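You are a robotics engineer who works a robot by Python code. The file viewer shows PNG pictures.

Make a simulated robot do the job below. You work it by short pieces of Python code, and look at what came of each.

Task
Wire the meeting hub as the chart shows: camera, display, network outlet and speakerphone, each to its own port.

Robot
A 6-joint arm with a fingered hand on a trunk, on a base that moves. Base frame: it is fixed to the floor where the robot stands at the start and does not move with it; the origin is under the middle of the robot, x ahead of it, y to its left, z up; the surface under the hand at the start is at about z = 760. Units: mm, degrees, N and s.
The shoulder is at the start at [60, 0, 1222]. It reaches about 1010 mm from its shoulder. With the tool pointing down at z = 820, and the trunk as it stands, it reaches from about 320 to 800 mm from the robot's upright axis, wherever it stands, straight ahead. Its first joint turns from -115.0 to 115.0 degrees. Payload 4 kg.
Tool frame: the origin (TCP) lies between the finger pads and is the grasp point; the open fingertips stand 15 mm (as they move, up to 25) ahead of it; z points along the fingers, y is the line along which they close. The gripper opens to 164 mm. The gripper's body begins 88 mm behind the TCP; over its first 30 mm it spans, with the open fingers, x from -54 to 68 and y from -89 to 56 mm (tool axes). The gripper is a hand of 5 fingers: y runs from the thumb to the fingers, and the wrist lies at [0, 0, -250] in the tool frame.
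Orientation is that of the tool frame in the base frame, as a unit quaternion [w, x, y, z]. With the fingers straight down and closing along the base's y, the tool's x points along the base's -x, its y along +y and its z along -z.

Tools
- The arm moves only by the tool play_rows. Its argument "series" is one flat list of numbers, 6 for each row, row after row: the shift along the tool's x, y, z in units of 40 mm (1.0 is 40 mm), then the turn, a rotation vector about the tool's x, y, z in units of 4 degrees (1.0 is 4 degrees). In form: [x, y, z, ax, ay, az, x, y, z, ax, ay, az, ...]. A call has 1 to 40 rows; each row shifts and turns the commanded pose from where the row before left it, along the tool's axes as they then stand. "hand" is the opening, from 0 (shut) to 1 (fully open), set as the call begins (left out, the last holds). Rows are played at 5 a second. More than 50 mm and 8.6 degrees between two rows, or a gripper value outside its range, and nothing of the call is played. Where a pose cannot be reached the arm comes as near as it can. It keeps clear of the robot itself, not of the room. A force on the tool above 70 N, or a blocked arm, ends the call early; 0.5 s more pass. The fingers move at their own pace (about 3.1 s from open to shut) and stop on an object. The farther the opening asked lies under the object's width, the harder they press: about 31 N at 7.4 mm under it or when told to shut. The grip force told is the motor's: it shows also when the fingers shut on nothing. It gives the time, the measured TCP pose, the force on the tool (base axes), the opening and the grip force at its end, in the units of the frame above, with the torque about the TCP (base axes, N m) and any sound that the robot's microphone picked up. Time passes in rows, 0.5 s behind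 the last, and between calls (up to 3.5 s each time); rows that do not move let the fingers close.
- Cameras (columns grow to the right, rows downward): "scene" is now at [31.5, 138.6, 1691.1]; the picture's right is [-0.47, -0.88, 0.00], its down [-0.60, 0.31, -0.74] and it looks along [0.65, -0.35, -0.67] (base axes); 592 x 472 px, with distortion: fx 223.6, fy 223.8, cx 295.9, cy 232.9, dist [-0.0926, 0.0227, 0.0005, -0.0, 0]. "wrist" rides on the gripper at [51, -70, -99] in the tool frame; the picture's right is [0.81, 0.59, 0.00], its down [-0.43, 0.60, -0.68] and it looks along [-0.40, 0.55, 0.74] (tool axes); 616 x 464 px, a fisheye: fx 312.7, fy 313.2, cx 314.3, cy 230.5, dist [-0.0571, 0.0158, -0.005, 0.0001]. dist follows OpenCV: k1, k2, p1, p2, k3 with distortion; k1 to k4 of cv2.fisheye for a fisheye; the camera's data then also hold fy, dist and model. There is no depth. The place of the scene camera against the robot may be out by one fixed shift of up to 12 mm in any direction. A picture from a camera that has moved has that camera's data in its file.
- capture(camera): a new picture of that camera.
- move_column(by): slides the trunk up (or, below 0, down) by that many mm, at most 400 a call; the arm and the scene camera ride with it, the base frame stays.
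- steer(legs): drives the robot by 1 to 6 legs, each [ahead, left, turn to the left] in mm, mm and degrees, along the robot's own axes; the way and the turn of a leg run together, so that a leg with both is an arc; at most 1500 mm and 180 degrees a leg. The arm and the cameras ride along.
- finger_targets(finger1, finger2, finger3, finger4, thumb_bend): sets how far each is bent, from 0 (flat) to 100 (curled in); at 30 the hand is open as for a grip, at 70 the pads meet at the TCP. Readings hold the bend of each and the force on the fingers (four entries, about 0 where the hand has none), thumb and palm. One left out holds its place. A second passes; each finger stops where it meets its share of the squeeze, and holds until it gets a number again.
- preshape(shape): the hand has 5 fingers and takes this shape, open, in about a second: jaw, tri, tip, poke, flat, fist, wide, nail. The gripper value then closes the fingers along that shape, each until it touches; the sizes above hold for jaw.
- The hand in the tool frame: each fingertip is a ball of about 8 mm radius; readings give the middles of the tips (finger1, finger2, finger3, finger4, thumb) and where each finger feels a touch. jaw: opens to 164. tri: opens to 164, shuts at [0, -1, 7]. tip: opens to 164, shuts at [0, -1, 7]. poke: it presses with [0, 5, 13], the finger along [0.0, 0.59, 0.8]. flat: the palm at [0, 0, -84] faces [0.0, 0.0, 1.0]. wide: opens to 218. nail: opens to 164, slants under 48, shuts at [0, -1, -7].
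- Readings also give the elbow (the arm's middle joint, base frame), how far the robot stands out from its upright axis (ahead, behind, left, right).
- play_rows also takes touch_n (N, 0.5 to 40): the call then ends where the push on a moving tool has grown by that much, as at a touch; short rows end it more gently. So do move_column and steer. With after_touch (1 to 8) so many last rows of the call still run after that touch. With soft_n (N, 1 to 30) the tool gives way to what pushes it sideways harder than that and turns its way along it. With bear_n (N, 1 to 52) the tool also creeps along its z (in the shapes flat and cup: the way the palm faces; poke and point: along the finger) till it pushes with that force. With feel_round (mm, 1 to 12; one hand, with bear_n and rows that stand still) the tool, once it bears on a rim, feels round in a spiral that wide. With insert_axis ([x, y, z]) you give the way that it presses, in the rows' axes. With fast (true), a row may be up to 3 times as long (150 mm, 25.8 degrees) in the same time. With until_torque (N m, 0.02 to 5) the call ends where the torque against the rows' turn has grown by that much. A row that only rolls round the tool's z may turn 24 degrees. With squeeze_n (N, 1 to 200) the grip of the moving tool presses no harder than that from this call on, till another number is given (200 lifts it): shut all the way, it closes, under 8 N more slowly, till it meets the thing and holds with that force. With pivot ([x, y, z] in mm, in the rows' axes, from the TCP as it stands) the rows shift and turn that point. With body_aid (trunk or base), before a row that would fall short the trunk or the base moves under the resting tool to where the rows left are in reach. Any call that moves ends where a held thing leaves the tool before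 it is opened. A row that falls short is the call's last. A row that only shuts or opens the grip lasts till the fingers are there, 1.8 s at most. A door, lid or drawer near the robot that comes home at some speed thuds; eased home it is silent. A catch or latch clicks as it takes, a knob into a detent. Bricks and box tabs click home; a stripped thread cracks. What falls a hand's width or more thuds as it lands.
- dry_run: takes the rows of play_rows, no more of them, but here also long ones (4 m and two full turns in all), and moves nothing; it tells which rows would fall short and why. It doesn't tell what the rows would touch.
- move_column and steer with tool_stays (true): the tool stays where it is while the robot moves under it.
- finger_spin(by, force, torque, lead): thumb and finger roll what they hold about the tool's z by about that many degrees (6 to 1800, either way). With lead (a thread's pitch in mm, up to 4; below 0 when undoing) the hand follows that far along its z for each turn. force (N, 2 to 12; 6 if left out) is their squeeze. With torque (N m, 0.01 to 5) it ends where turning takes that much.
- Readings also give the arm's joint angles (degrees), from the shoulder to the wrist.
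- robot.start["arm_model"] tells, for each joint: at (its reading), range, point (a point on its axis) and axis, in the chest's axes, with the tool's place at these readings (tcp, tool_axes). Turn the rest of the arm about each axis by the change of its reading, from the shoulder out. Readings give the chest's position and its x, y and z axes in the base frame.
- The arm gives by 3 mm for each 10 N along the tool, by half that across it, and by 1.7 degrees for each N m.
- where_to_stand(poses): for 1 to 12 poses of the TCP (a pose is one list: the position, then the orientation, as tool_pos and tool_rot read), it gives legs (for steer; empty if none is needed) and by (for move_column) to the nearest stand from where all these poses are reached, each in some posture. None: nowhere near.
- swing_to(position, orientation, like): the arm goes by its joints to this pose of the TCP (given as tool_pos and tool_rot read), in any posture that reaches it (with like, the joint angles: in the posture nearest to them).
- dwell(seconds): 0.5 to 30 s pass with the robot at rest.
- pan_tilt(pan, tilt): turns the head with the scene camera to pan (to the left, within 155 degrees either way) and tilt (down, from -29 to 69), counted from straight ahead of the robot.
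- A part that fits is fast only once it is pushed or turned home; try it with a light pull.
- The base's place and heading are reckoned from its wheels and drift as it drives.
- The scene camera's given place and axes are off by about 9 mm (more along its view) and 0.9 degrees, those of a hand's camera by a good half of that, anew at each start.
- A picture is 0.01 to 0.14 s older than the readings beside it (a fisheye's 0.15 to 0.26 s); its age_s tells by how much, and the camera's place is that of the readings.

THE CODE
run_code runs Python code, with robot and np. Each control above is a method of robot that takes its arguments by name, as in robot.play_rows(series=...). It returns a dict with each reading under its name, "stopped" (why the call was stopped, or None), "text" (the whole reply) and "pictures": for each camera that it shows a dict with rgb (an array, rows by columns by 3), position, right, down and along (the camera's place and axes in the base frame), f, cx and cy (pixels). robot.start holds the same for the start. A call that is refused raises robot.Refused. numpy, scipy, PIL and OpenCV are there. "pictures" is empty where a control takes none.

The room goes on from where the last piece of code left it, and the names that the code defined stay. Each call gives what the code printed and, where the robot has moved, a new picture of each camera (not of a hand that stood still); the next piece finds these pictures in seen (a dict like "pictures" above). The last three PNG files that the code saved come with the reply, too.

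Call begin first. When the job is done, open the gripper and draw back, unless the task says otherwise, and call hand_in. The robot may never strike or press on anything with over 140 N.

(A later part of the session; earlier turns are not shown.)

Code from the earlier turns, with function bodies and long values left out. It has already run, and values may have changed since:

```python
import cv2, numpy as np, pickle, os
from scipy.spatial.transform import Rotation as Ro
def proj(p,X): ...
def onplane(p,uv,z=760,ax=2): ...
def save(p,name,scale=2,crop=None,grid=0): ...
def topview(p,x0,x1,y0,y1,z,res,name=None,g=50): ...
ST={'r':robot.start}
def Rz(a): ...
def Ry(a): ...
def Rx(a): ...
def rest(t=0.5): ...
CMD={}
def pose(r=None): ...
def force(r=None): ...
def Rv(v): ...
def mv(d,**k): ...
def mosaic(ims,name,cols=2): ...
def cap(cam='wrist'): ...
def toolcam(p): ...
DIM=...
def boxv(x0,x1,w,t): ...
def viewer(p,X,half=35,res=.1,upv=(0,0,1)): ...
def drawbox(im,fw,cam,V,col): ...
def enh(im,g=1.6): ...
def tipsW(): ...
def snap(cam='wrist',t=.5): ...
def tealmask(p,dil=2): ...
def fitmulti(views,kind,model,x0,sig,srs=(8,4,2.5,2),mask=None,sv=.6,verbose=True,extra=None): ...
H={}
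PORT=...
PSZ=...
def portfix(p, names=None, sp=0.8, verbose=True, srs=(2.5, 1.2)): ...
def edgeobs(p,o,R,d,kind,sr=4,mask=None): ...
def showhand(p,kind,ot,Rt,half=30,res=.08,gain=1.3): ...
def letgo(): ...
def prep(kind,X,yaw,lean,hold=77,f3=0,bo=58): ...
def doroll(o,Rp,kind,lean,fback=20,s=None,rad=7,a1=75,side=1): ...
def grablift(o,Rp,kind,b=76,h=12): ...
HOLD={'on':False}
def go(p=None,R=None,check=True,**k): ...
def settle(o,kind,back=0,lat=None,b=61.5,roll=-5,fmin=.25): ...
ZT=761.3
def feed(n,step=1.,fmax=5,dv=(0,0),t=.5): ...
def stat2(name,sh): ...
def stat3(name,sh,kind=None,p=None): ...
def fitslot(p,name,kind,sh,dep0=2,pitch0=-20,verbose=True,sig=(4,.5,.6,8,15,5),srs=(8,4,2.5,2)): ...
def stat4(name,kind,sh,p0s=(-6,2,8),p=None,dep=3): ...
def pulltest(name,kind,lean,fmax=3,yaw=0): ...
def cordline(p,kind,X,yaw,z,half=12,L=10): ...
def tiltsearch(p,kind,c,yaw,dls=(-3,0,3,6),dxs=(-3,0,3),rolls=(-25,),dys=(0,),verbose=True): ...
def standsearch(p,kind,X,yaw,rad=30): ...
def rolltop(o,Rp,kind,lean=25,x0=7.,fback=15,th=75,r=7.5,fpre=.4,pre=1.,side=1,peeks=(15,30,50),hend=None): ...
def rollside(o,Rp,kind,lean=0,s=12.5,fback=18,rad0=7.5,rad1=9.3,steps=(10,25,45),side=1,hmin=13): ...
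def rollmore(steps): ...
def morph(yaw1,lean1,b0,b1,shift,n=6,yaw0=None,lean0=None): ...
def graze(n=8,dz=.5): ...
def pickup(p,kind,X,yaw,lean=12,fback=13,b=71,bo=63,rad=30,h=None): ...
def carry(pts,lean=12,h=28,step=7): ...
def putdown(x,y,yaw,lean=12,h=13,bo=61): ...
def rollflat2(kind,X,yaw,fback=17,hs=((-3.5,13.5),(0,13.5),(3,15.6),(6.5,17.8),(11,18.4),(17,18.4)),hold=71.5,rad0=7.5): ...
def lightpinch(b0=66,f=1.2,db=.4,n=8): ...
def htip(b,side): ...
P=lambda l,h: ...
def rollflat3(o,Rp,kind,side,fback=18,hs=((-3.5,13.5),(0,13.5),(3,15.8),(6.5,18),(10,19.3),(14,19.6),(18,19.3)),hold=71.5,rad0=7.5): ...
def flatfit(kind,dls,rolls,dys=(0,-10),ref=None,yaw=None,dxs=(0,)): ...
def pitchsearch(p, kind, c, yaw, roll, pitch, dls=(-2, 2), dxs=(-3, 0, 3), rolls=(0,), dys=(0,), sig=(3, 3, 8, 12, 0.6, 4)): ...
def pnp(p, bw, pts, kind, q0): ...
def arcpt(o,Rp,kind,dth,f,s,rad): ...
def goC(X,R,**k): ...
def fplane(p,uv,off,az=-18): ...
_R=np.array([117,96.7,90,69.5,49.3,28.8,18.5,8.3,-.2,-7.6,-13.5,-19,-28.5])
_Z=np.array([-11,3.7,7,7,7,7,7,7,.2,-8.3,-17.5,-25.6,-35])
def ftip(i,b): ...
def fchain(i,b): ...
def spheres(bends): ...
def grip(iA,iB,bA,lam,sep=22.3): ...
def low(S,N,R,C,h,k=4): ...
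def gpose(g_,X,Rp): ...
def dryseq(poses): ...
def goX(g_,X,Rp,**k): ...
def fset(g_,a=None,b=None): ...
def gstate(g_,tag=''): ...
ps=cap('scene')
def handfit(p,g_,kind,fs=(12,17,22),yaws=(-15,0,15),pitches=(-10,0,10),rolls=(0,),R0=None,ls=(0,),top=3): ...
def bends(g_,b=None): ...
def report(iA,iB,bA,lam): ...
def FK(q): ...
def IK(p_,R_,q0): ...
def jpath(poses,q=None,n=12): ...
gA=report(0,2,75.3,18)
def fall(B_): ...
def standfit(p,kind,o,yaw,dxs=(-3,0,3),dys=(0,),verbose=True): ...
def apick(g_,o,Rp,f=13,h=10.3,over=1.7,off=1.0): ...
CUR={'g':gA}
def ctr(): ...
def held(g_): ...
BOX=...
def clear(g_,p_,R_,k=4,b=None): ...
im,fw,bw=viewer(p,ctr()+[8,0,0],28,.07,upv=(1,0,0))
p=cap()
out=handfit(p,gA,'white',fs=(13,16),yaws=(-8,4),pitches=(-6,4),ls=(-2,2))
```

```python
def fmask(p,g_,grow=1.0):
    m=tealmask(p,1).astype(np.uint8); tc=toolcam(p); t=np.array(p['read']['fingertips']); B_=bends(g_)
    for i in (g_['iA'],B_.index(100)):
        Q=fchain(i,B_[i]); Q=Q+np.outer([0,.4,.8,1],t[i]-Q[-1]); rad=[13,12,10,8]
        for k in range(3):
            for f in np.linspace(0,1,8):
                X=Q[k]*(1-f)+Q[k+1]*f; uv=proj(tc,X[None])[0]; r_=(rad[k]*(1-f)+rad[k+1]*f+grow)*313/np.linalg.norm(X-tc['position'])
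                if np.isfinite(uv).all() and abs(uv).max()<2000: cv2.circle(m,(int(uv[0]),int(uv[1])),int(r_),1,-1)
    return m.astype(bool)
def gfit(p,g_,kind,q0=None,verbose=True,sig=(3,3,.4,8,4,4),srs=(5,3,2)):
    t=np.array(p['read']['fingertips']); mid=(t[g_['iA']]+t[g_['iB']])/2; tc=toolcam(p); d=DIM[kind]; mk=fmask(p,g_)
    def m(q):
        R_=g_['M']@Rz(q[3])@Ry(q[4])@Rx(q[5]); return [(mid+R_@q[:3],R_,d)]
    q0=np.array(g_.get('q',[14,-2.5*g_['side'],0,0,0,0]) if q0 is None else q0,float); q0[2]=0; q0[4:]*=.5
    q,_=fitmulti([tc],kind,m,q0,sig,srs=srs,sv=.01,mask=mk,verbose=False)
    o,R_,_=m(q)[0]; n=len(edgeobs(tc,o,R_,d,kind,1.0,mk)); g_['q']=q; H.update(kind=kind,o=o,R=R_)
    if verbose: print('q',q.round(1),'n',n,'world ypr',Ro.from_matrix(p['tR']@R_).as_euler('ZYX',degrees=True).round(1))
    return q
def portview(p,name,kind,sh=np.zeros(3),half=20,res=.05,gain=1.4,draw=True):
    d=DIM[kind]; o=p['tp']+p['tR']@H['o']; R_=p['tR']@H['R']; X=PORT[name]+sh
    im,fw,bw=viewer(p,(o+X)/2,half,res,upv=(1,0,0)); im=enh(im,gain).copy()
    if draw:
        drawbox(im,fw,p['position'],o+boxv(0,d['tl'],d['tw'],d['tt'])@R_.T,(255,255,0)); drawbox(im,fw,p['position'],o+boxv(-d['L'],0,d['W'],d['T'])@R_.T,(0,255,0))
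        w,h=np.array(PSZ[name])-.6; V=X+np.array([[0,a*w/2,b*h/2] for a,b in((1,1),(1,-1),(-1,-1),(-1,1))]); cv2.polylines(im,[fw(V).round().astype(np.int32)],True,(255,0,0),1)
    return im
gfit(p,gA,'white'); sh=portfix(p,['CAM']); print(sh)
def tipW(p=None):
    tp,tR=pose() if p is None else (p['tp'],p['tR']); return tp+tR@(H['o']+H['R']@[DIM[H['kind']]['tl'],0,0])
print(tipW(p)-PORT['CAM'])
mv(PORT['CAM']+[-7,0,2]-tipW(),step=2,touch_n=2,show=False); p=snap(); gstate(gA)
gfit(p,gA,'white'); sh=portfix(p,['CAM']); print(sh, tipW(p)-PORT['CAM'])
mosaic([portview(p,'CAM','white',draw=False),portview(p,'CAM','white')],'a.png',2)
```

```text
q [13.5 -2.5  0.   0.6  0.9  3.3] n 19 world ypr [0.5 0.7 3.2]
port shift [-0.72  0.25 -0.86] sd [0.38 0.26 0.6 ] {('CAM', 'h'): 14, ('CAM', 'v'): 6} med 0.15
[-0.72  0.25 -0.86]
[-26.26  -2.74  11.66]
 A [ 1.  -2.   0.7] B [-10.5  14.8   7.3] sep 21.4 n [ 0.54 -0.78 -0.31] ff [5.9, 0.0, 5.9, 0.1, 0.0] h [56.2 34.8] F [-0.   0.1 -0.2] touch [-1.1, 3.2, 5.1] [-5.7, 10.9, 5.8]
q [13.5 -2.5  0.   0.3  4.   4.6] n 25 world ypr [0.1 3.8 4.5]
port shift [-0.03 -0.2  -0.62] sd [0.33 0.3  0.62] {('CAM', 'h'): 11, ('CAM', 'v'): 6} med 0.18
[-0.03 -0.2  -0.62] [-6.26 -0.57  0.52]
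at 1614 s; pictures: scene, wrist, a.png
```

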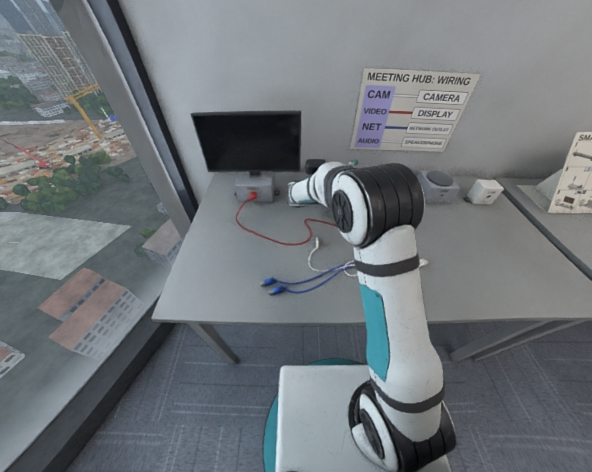

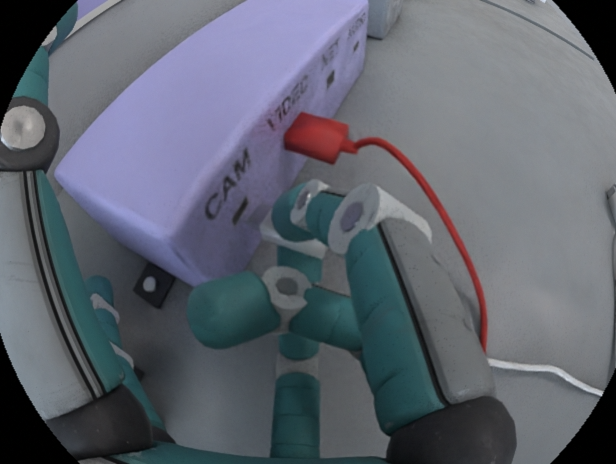

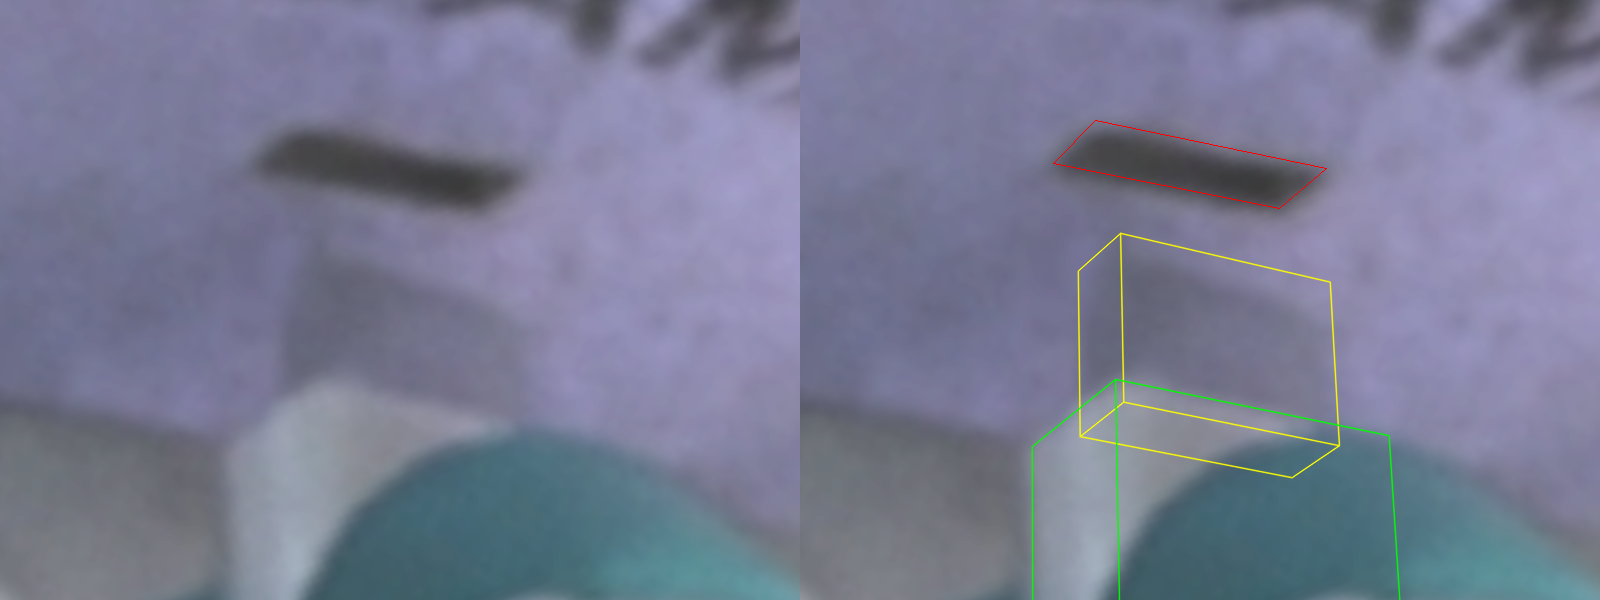

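```python
def rotT(v,**k):
    c=CMD['p']+CMD['R']@(H['o']+H['R']@[DIM[H['kind']]['tl'],0,0]); Q=Rv(v)
    return go(c+Q@(CMD['p']-c),Q@CMD['R'],astep=1,show=False,**k)
def pstat(g_,name,kind,fit=True,t=.5):
    p=snap(t=t); gstate(g_)
    if fit: gfit(p,g_,kind)
    try: sh=portfix(p,[name],verbose=False)
    except Exception as e: sh=np.zeros(3)
    if not np.isfinite(sh).all() or abs(sh).max()>2.5: sh=np.zeros(3)
    e=tipW(p)-PORT[name]; print('sh',sh.round(1),'tip-port',e.round(1),'clear',clear(g_,*pose(),k=2))
    return p,sh,e
rotT([-4.5,0,0]); p,sh,e=pstat(gA,'CAM','white')
mv(np.array([-2,0,0])+sh-e,step=1,show=False); p,sh2,e=pstat(gA,'CAM','white')
mosaic([portview(p,'CAM','white',sh,draw=False),portview(p,'CAM','white',sh)],'a.png',2)
```

```text
A [ 1.  -2.   0.7] B [-10.5  14.8   7.3] sep 21.4 n [ 0.54 -0.78 -0.31] ff [5.8, 0.1, 5.9, 0.0, 0.0] h [55.  33.7] F [-0.5 -0.5 -0.2] touch [-1.1, 2.7, 4.7] [-5.9, 10.7, 5.4]
q [13.5 -2.6  0.  -0.   4.1  4.6] n 26 world ypr [-0.4  4.1 -0.2]
sh [ 0.1  0.2 -1.1] tip-port [-6.8 -0.3 -0.5] clear [(0.9, 'desk', 'f3.1'), (10.3, 'cambase', 'f4.0')]
 A [ 1.  -2.   0.7] B [-8.8 15.6  7.6] sep 21.3 n [ 0.46 -0.83 -0.32] ff [5.8, 0.1, 5.9, 0.0, 0.0] h [56. 35.] F [0.1 0.1 0.2] touch [-0.8, 3.8, 4.9] [-5.8, 12.0, 5.8]
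q [14.2 -2.  -0.   1.2  2.9  5.7] n 23 world ypr [0.9 3.  0.9]
no port edges
sh [0. 0. 0.] tip-port [-3.4  1.2  1. ] clear [(1.9, 'desk', 'f3.1'), (8.5, 'cambase', 'f4.0')]
at 1617 s; pictures: scene, wrist, a.png
```

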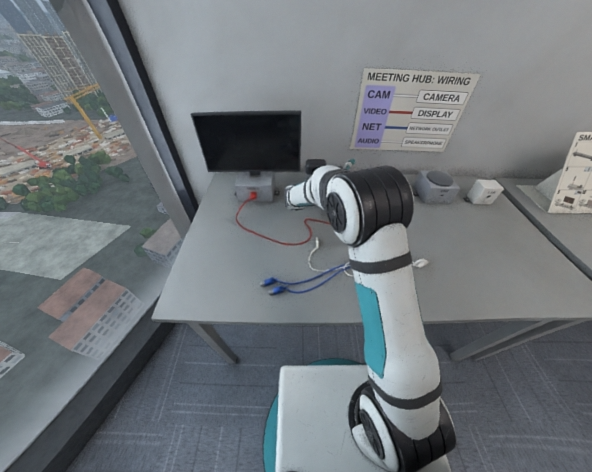

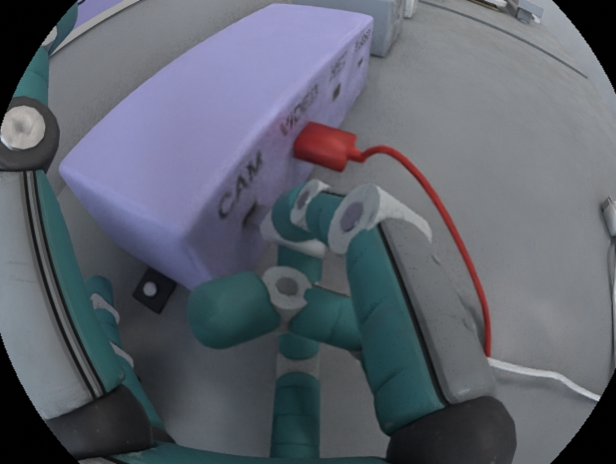

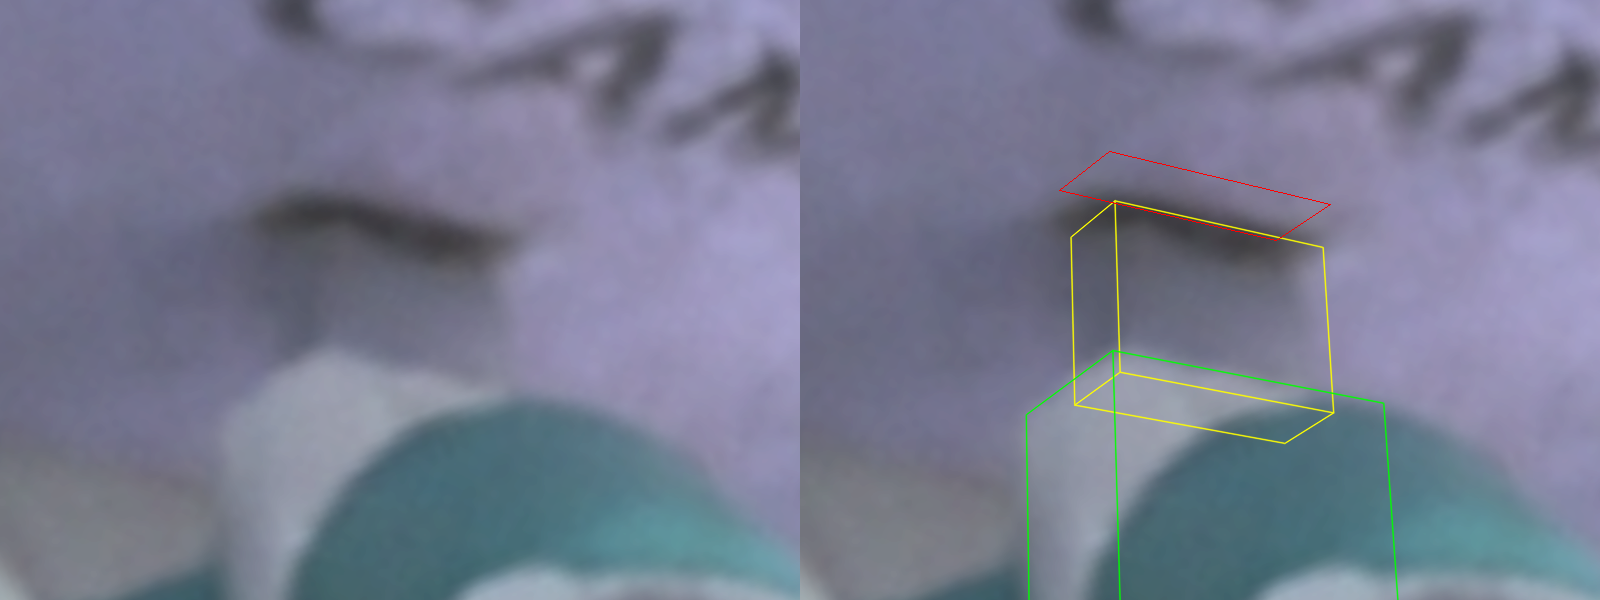

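```python
p,sh2,e=pstat(gA,'CAM','white',t=1.); print(CMD['p'],pose()[0])
mosaic([portview(p,'CAM','white',sh,draw=False),portview(p,'CAM','white',sh)],'a.png',2)
```

```text
A [ 1.  -2.   0.7] B [-8.8 15.6  7.6] sep 21.3 n [ 0.46 -0.83 -0.32] ff [5.6, 0.0, 6.0, 0.0, 0.0] h [56. 35.] F [-0.2 -0.1 -0. ] touch [-1.2, 4.0, 5.2] [-6.1, 11.7, 6.4]
q [14.2 -2.   0.   1.   3.1  5.3] n 22 world ypr [0.7 3.2 0.5]
no port edges
sh [0. 0. 0.] tip-port [-3.4  1.2  0.9] clear [(1.9, 'desk', 'f3.1'), (8.5, 'cambase', 'f4.0')]
[857.04 147.85 815.4 ] [857.04 147.85 815.4 ]
at 1618 s; pictures: scene, wrist, a.png
```

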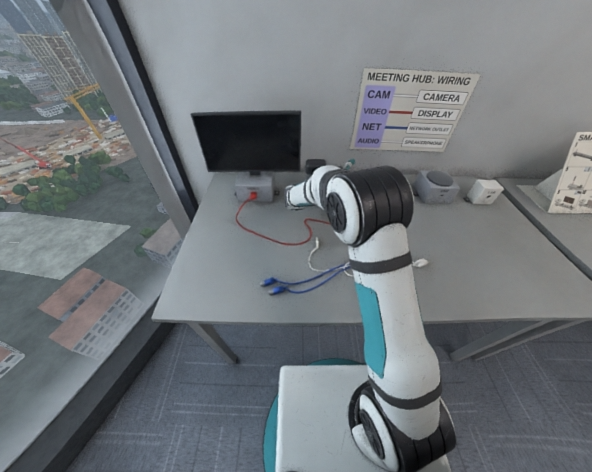

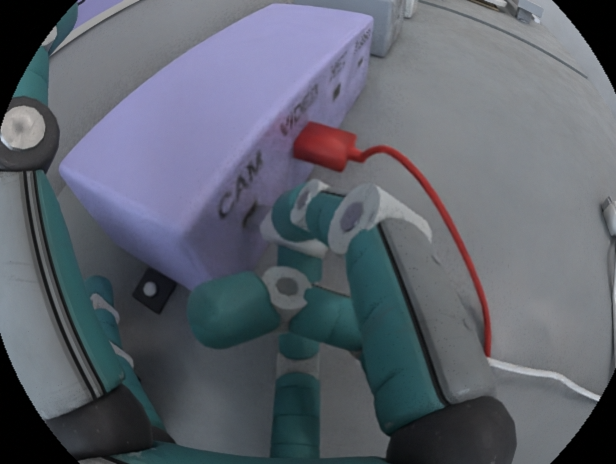

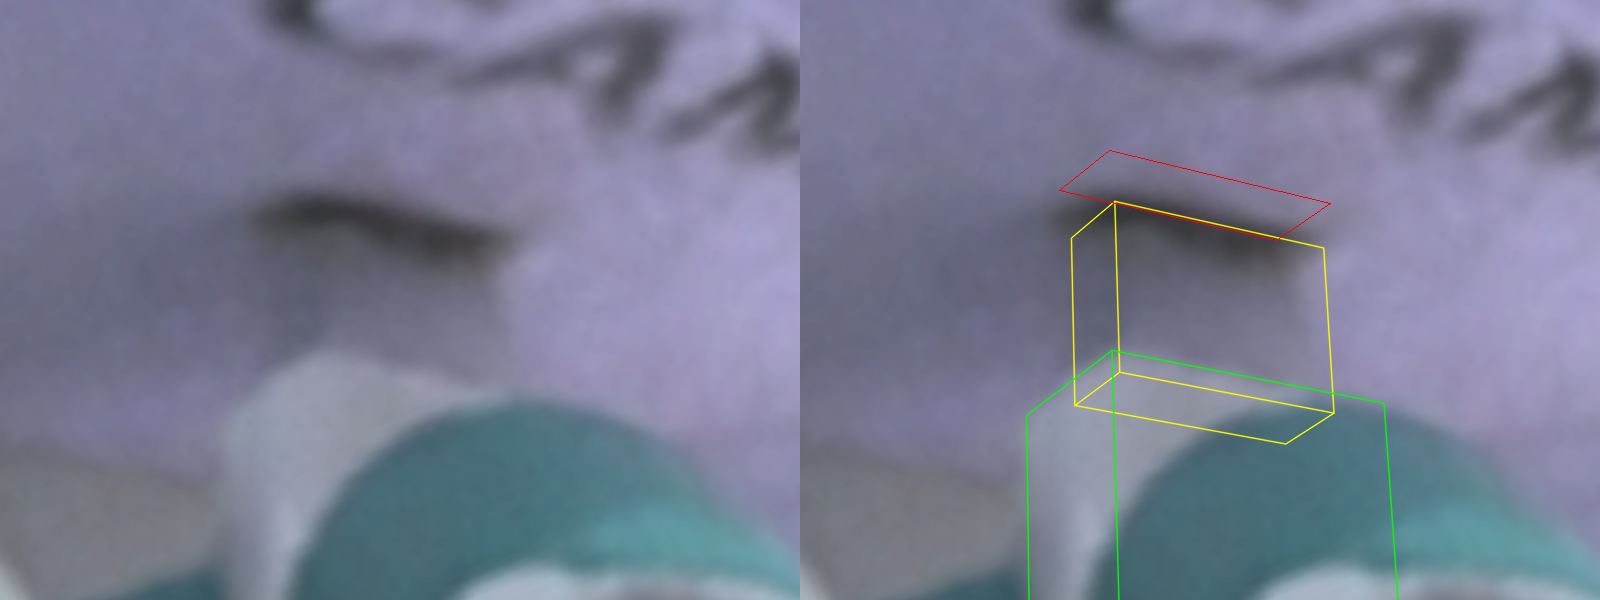

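```python
mv([-1.5,0,0],step=1,show=False)
for i in range(3):
    rotT([-2,0,0]); rest(.6); gstate(gA,i)
    if force()[2]>.9: break
p,sh2,e=pstat(gA,'CAM','white',t=.6)
mosaic([portview(p,'CAM','white',sh,draw=False),portview(p,'CAM','white',sh)],'a.png',2)
```

```text
0 A [ 1.  -2.   0.7] B [-8.8 15.6  7.6] sep 21.3 n [ 0.46 -0.83 -0.32] ff [5.7, 0.0, 5.9, 0.1, 0.0] h [56.1 35.1] F [ 0.3 -0.5 -0.1] touch [-1.4, 2.8, 5.1] [-6.0, 11.3, 5.5]
1 A [ 1.  -2.   0.7] B [-8.8 15.6  7.6] sep 21.3 n [ 0.46 -0.83 -0.32] ff [5.8, 0.0, 6.0, 0.1, 0.1] h [55.3 34.5] F [-0.3  0.1  0. ] touch [-1.1, 2.8, 5.7] [-5.6, 10.0, 5.6]
2 A [ 1.  -2.   0.7] B [-8.8 15.6  7.6] sep 21.3 n [ 0.46 -0.83 -0.32] ff [5.7, 0.0, 5.8, 0.0, 0.0] h [54.8 34.1] F [-0.1 -0.1 -0.3] touch [-0.4, 3.1, 4.9] [-6.6, 11.2, 6.1]
 A [ 1.  -2.   0.7] B [-8.8 15.6  7.6] sep 21.3 n [ 0.46 -0.83 -0.32] ff [5.7, 0.1, 6.0, 0.1, 0.0] h [54.7 34. ] F [-0.4 -0.1 -0.2] touch [-1.3, 3.3, 5.2] [-6.3, 11.1, 5.7]
q [14.3 -2.   0.   0.8  4.3  8.3] n 19 world ypr [-0.2  4.5 -2.1]
sh [ 0.5  1.  -0.9] tip-port [-1.4  0.7 -0.6] clear [(-3.9, 'desk', 'f3.1'), (8.1, 'cambase', 'f4.0')]
at 1624 s; pictures: scene, wrist, a.png
```

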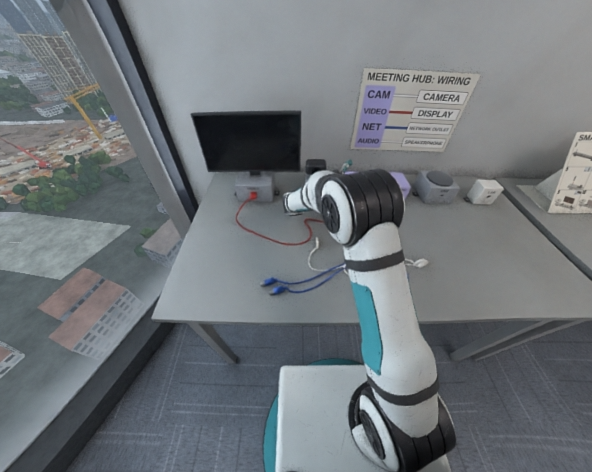

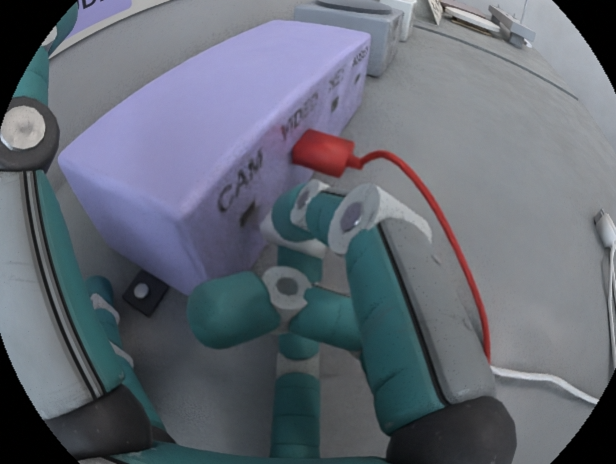

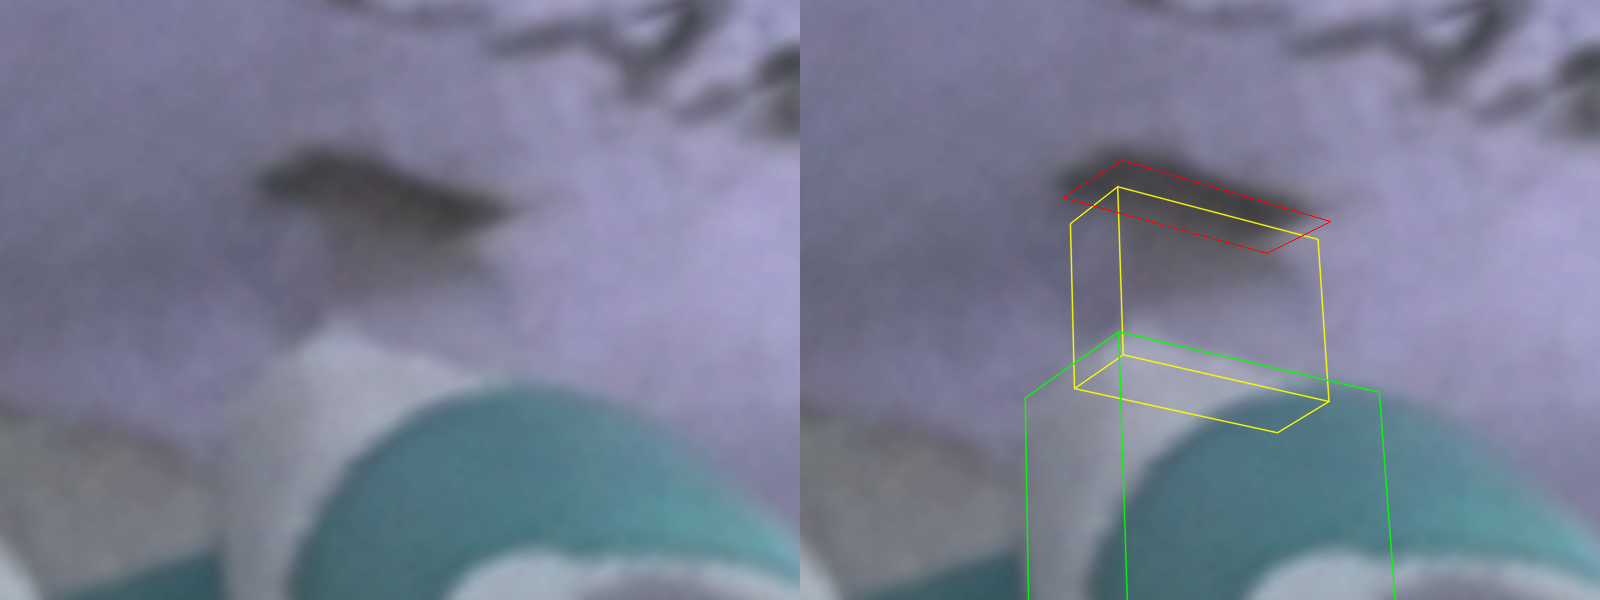

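```python
def gfeed(g_,n,fmax=2.5,step=1.,dv=(0,0),t=.6):
    tot=0
    for i in range(n):
        r=mv([step,dv[0],dv[1]],step=1,show=False); snd=r['text']; r=rest(t); F=force(); tot+=step; tp=np.array(r['fingertips'])
        c=((tp[g_['iA']]+tp[g_['iB']])/2-g_['C'])@g_['M']
        print(f' {tot:.1f} F',F.round(1),'ff',r['finger forces'][g_['iA']],r['finger forces'][g_['iB']],'c',c.round(1))
        if -F[0]>fmax or max(abs(F[1:]))>fmax: break
    return tot
gfeed(gA,8,fmax=2)
p,sh2,e=pstat(gA,'CAM','white',t=.6)
mosaic([portview(p,'CAM','white',sh,draw=False),portview(p,'CAM','white',sh)],'a.png',2)
```

```text
1.0 F [ 0.3  0.4 -0.2] ff 5.8 5.9 c [-0.3 -2.1  2.8]
 2.0 F [-0.3  0.3  0.2] ff 5.8 6.0 c [-0.3 -2.1  2.8]
 3.0 F [-0.2 -0.2  0.5] ff 5.9 5.6 c [ 0.5 -1.6  2.7]
 4.0 F [-2.   0.8  0.4] ff 2.2 1.9 c [ 0.2 -1.5  0.9]
 A [-1.   1.2 -0.7] B [-14.4  16.4   7.3] sep 21.8 n [ 0.62 -0.7  -0.37] ff [5.0, 0.1, 5.5, 0.0, 0.0] h [51.3 30. ] F [-2.2 -0.   0.2] touch [-4.3, 5.6, 6.1] [-11.6, 11.7, 6.2]
q [14.1 -2.5  0.  -0.2  2.7  9.3] n 7 world ypr [-0.8  2.6 -1.1]
no port edges
sh [0. 0. 0.] tip-port [ 1.   2.3 -3.7] clear [(-3.9, 'desk', 'f3.1'), (7.7, 'cambase', 'f4.0')]
at 1629 s; pictures: scene, wrist, a.png
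```

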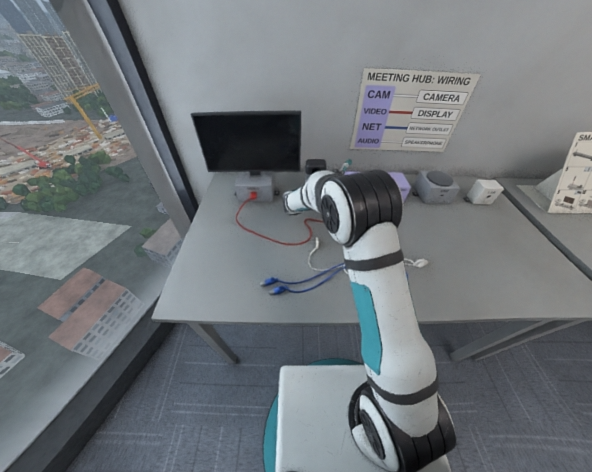

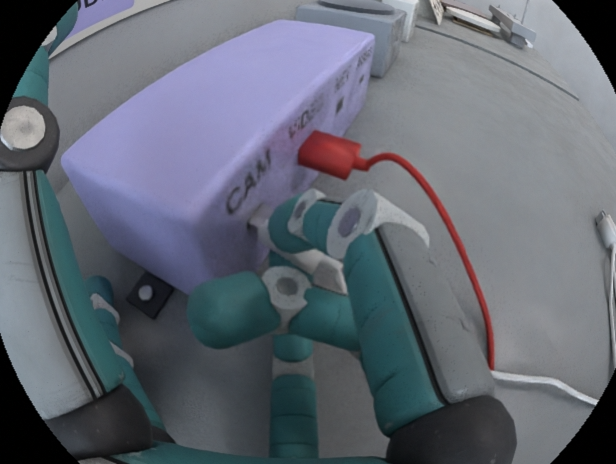

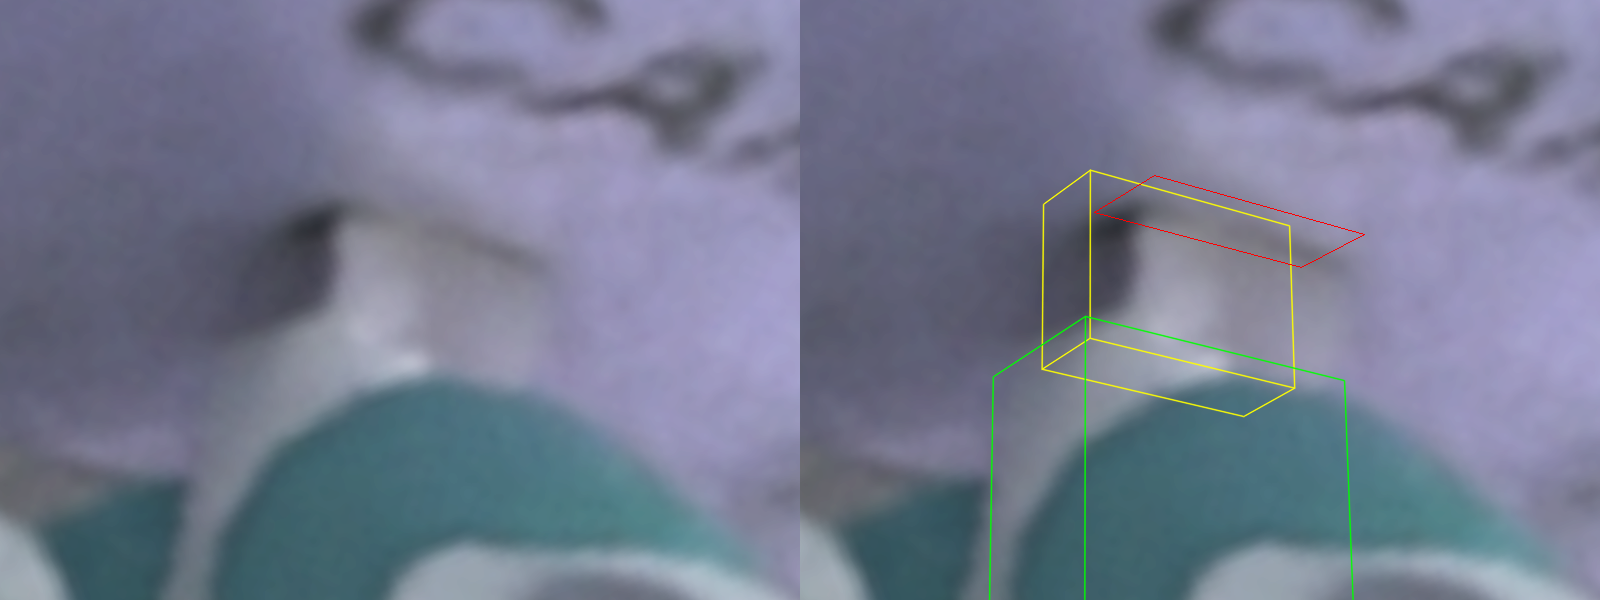

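```python
def slotfit(p,g_,name,kind,sh,verbose=True,deps=(2,5),yaws=(-12,0),pitches=(-14,0),sig=(2.5,.5,.5,8,8,2.5)):
    d=DIM[kind]; mk=fmask(p,g_) if g_ else tealmask(p,2); out=[]
    def m(q):
        R_=Rz(q[3])@Ry(q[4])@Rx(q[5]); return [(PORT[name]+sh+np.array([0,q[1],q[2]])+R_@[q[0]-d['tl'],0,0],R_,d)]
    for dp in deps:
        for y in yaws:
            for pt in pitches:
                q,_=fitmulti([p],kind,m,[dp,0,0,y,pt,0],sig,srs=(6,3,2),sv=.01,mask=mk,verbose=False)
                ob=edgeobs(p,*m(q)[0],kind,1.0,mk); out.append((sum(min(w[5],30) for w in ob),len(ob),q))
    out.sort(key=lambda a:-a[0])
    for sc,n,q in out[:3]:
        o,R_,_=m(q)[0]
        if verbose: print(round(sc),n,'depth,v,z',q[:3].round(1),'ypr',q[3:].round(1),'' if not g_ else ((tipsW()[[g_['iA'],g_['iB']]]-o)@R_).round(1).tolist())
    o,R_,_=m(out[0][2])[0]; H.update(kind=kind,o=p['tR'].T@(o-p['tp']),R=p['tR'].T@R_); return out[0][2]
def slotshift(p,name,uv,bw,corner=(1,1)):
    # in-face shift from a picked slot corner
    X=onplane(p,bw(uv),PORT[name][0],0).ravel(); w,h=np.array(PSZ[name])-.6; return X-(PORT[name]+[0,corner[0]*w/2,corner[1]*h/2])
shV=portfix(p,['NET','AUDIO']); print(shV,pose()[0],ctr()-PORT['CAM'])
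sh=np.array([-1.3,.3,-.5])
q=slotfit(p,gA,'CAM','white',sh)
mosaic([portview(p,'CAM','white',sh,half=34,res=.085,draw=False),portview(p,'CAM','white',sh,half=34,res=.085)],'a.png',2)
```

```text
no port edges
[0. 0. 0.] [860.61 148.87 814.  ] [-22.02   5.12  -2.67]
397 22 depth,v,z [ 1.7  0.1 -0.2] ypr [-9.  -7.3  0.2] [[-14.1, 3.1, 11.5], [-13.8, -0.4, -10.0]]
395 22 depth,v,z [ 1.7  0.2 -0.2] ypr [-8.5 -8.3 -0.2] [[-13.9, 3.2, 11.8], [-14.0, -0.2, -9.7]]
394 22 depth,v,z [ 1.8  0.2 -0.2] ypr [-8.2 -8.7 -0.4] [[-13.8, 3.3, 12.0], [-14.1, -0.1, -9.5]]
at 1629 s; pictures: a.png
```

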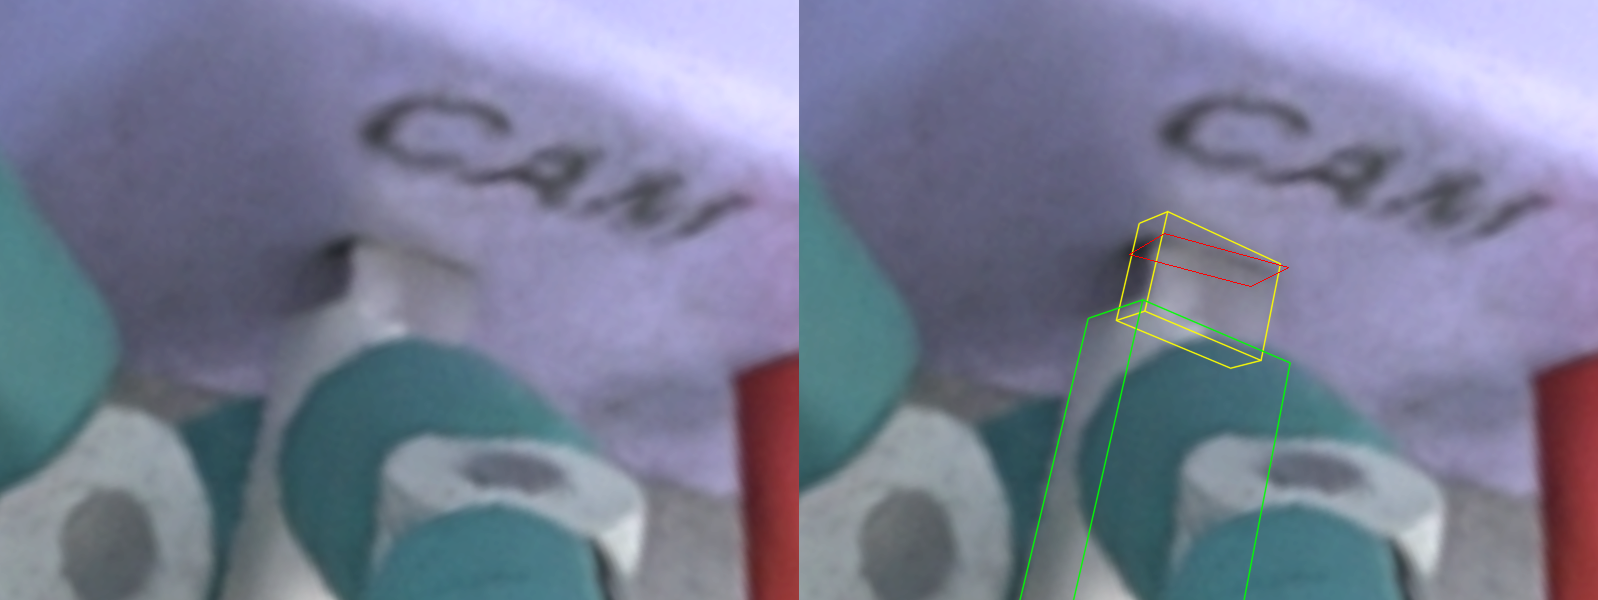

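```python
for i in range(3):
    mv([-.1,-1.05,1.0],step=1,show=False); rest(.7); gstate(gA,i); print((ctr()-PORT['CAM']).round(1))
p=cap(); q=slotfit(p,gA,'CAM','white',sh,yaws=(-6,3),pitches=(-6,3))
mosaic([portview(p,'CAM','white',sh,half=30,res=.085,draw=False),portview(p,'CAM','white',sh,half=30,res=.085)],'a.png',2)
```

```text
0 A [-1.   1.2 -0.7] B [-14.4  16.4   7.3] sep 21.8 n [ 0.62 -0.7  -0.37] ff [4.9, 0.0, 5.6, 0.0, 0.0] h [52.6 31.3] F [-3.1  0.8 -0.6] touch [-4.1, 5.7, 6.2] [-11.3, 12.0, 6.1]
[-20.8   3.1  -1.4]
1 A [-2.3 -0.8 -2. ] B [-14.4  16.4   7.3] sep 23.0 n [ 0.53 -0.75 -0.4 ] ff [4.5, 0.0, 5.4, 0.0, 0.1] h [53.7 31.5] F [-1.6  0.8 -0.9] touch [-4.4, 6.6, 5.0] [-11.1, 11.2, 6.5]
[-20.9   3.4  -0.7]
2 A [-2.3 -0.8 -2. ] B [-14.   15.9   6.3] sep 22.0 n [ 0.53 -0.76 -0.38] ff [4.6, 0.0, 5.7, 0.0, 0.0] h [57.8 36.4] F [-2.6  0.7 -1. ] touch [-4.4, 4.8, 4.9] [-11.4, 12.1, 6.0]
[-20.    3.9   3.8]
256 16 depth,v,z [ 4.  -0.8  0.5] ypr [-2.5  3.4 -0.5] [[-15.0, 6.0, 13.4], [-13.0, 1.2, -8.0]]
255 16 depth,v,z [ 4.3 -0.8  0.5] ypr [-1.2  1.  -0.9] [[-14.6, 6.4, 14.3], [-13.7, 1.7, -7.2]]
254 16 depth,v,z [ 3.7 -0.8  0.4] ypr [-3.4  5.3 -0.3] [[-15.2, 5.7, 12.8], [-12.5, 0.8, -8.5]]
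at 1633 s; pictures: scene, wrist, a.png
```

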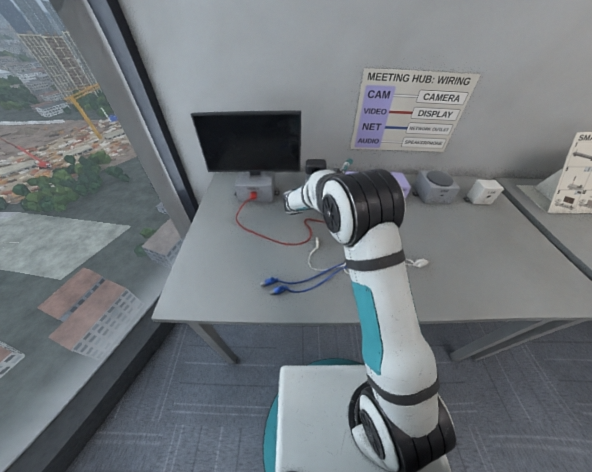

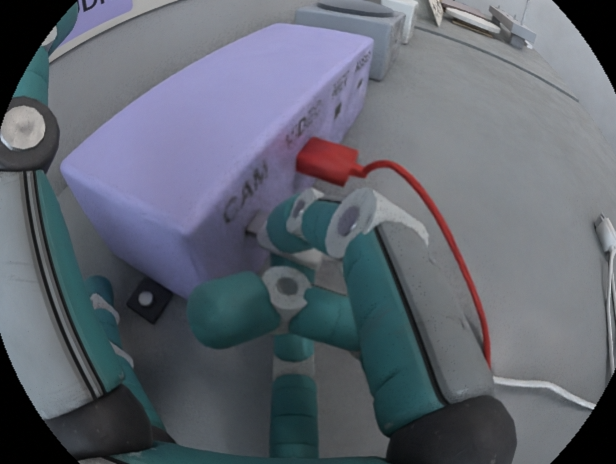

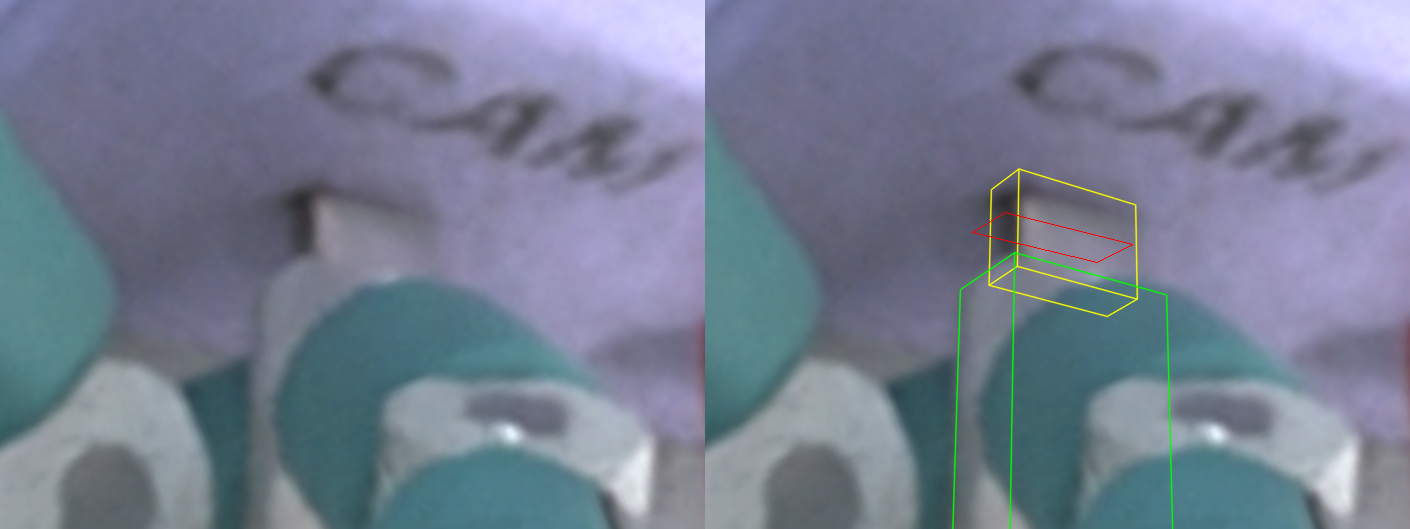

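```python
def meanF(t=1.):
    r=rest(t); return force()
def soft(g_,n,fmax=4.3,step=.6,gain=.45):
    for i in range(n):
        F=meanF(.8); r=ST['r']; tp=np.array(r['fingertips']); c=((tp[g_['iA']]+tp[g_['iB']])/2-g_['C'])@g_['M']
        print(i,'F',F.round(1),'ff',r['finger forces'][g_['iA']],r['finger forces'][g_['iB']],'c',c.round(1),'pos',(ctr()-PORT[CUR['port']]).round(1))
        if -F[0]>fmax or not held(g_): break
        mv([step,*np.clip(gain*F[1:],-.6,.6)],step=1,show=False)
CUR['port']='CAM'
soft(gA,6)
p=snap(); im=viewer(p,PORT['CAM']+[-8,0,0],24,.06,upv=(1,0,0))[0]; mosaic([enh(im,1.4)],'a.png',1)
```

```text
0 F [-2.3  0.5 -1.1] ff 4.7 5.6 c [1.4 1.8 0.6] pos [-20.    3.9   3.8]
1 F [-2.5  0.8 -1. ] ff 4.7 5.8 c [1.4 1.8 0.6] pos [-20.    3.9   3.8]
2 F [-3.2  0.9 -0.4] ff 5.4 5.6 c [1.4 1.8 0.6] pos [-20.    3.9   0.3]
3 F [-3.6  0.7 -0.3] ff 5.8 5.8 c [ 0.9  1.5 -0.3] pos [-19.1   2.8   0.7]
4 F [-0.9  0.3  0.1] ff 5.9 5.9 c [-0.2 -2.6  3.4] pos [-18.9   0.4   3.5]
5 F [-1.5 -0.   0.1] ff 5.9 5.8 c [-0.2 -2.6  3.4] pos [-18.9   0.5   3.5]
at 1641 s; pictures: scene, wrist, a.png
```

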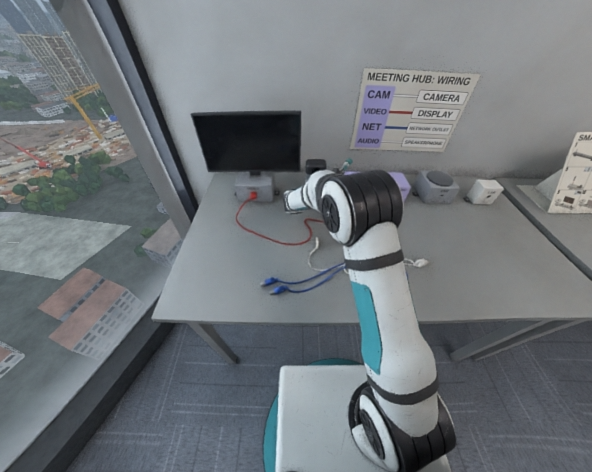

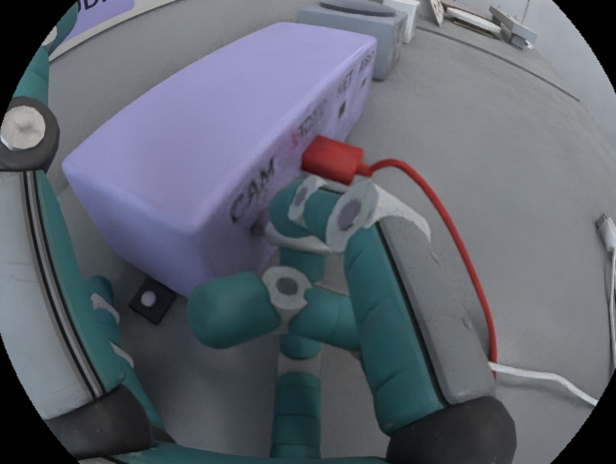

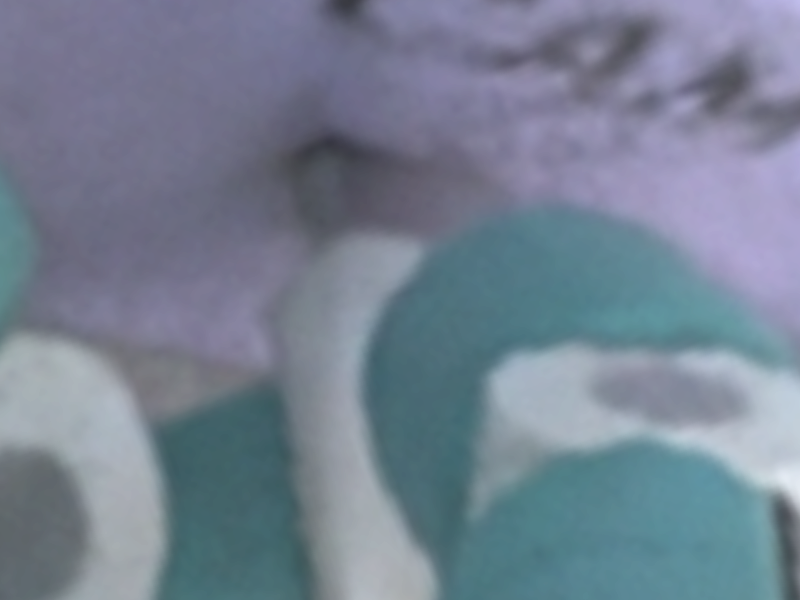

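```python
for i in range(2):
    mv([0,1.0,-1.1],step=1,show=False); rest(.7); gstate(gA,i)
p=cap(); ims=[enh(viewer(p,PORT['CAM']+[-14,0,0],30,.1,upv=(1,0,0))[0],1.4)]
HOLD['on']=False
fset(gA,73.3,61.3); rest(.8); gstate(gA,'open')
p=cap(); ims.append(enh(viewer(p,PORT['CAM']+[-14,0,0],30,.1,upv=(1,0,0))[0],1.4))
mosaic(ims,'a.png',2)
```

```text
0 A [ 1.4 -3.1  2.4] B [-7.7 15.5  6.6] sep 21.1 n [ 0.43 -0.88 -0.2 ] ff [5.9, 0.0, 5.6, 0.0, 0.1] h [57.8 37.2] F [-1.2 -0.1  0.7] touch [-1.2, 2.1, 3.8] [-5.3, 9.5, 6.2]
1 A [ 1.4 -3.1  2.4] B [-7.7 15.5  6.6] sep 21.1 n [ 0.43 -0.88 -0.2 ] ff [6.3, 0.1, 5.6, 0.1, 0.1] h [55.5 34.9] F [-2.4 -0.   1.1] touch [-0.8, 2.9, 4.3] [-5.4, 9.8, 6.4]
open A [ 3.1 -0.9  2.6] B [-13.2  21.    5. ] sep 27.4 n [ 0.59 -0.8  -0.09] ff [0.0, 0.0, 12.3, 0.0, 0.0] h [59.1 31.8] F [ 0.5 -3.3 10. ] touch None [-37.9, 52.5, -37.6]
at 1646 s; pictures: scene, wrist, a.png
```

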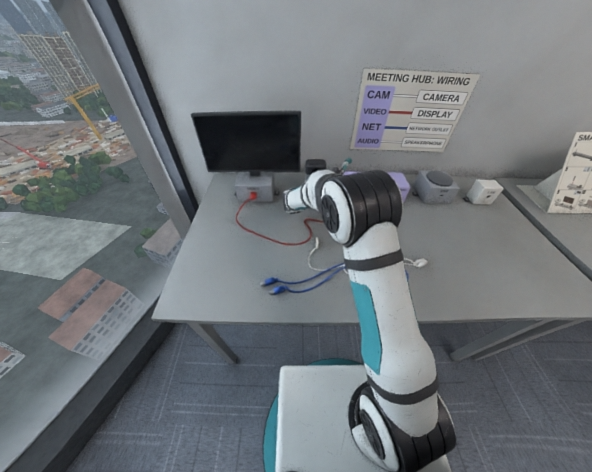

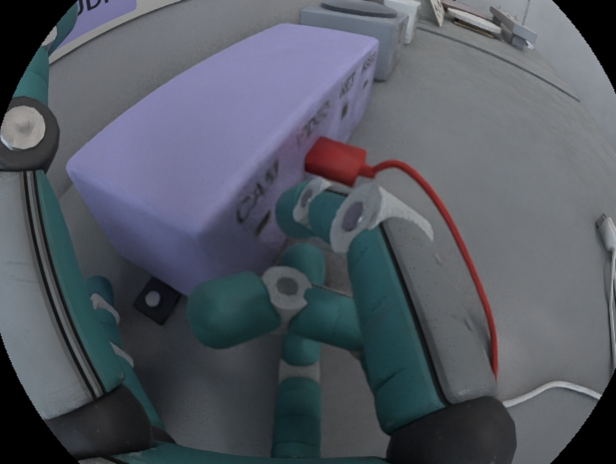

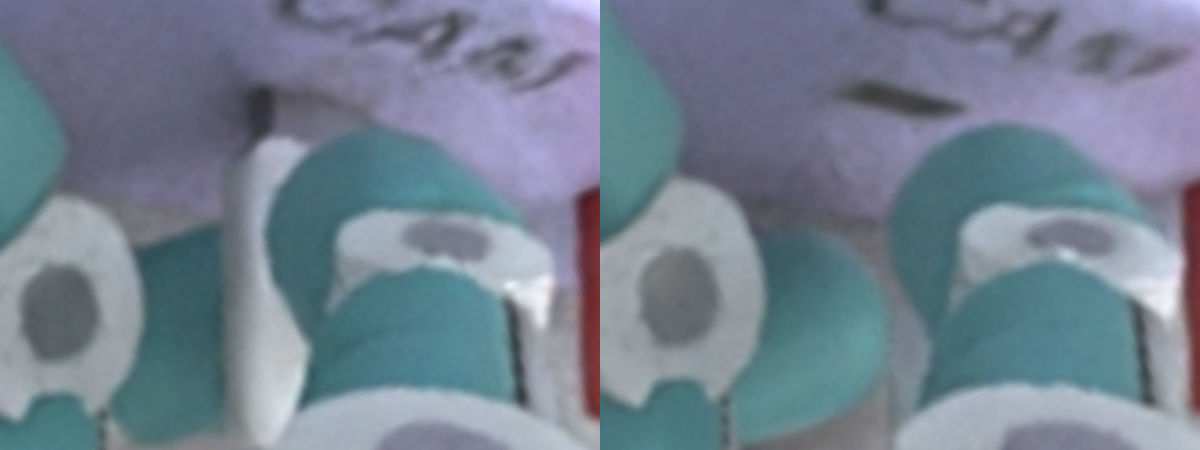

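```python
mv([-2,0,8],step=2,show=False); print(force()); mv([-25,0,25],step=5,show=False); mv([-50,0,30],step=8,show=False)
goX(gA,[760,170,ZT+130],Rx(45),step=10,astep=4); goX(gA,[730,170,ZT+170],Rx(90),step=10,astep=4); p=snap(); ps=cap('scene')
topview(p,480,900,-100,480,ZT+3,.5,'a.png'); save(ps,'c.png',4,crop=(180,150,480,330))
```

```text
[-0.41  0.01 -0.8 ]
Traceback (most recent call last):
  File "code220", line 1, in <module>
    mv([-2,0,8],step=2,show=False); print(force()); mv([-25,0,25],step=5,show=False); mv([-50,0,30],step=8,show=False)
                                                                                      ~~^^^^^^^^^^^^^^^^^^^^^^^^^^^^^^
  File "code77", line 5, in go
    if check and (np.linalg.norm(p_-CMD['p'])>25 or np.linalg.norm(rv(R_@CMD['R'].T))>8): ok(dry(p_,R_))
                                                                                          ~~^^^^^^^^^^^^
  File "code64", line 3, in ok
    if 'every row' not in t: raise RuntimeError(t)
                             ^^^^^^^^^^^^^^^^^^^^^
RuntimeError: would fall short: row 1 (row 1: joint 5 at its end (1 is at the shoulder); short by 21.0 mm and 1.0 degrees; the last pose is in reach with the trunk moved by 100.0 mm; with body_aid the robot looks for a place from which the rows are in reach)
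at 1650 s; pictures: scene, wrist
```

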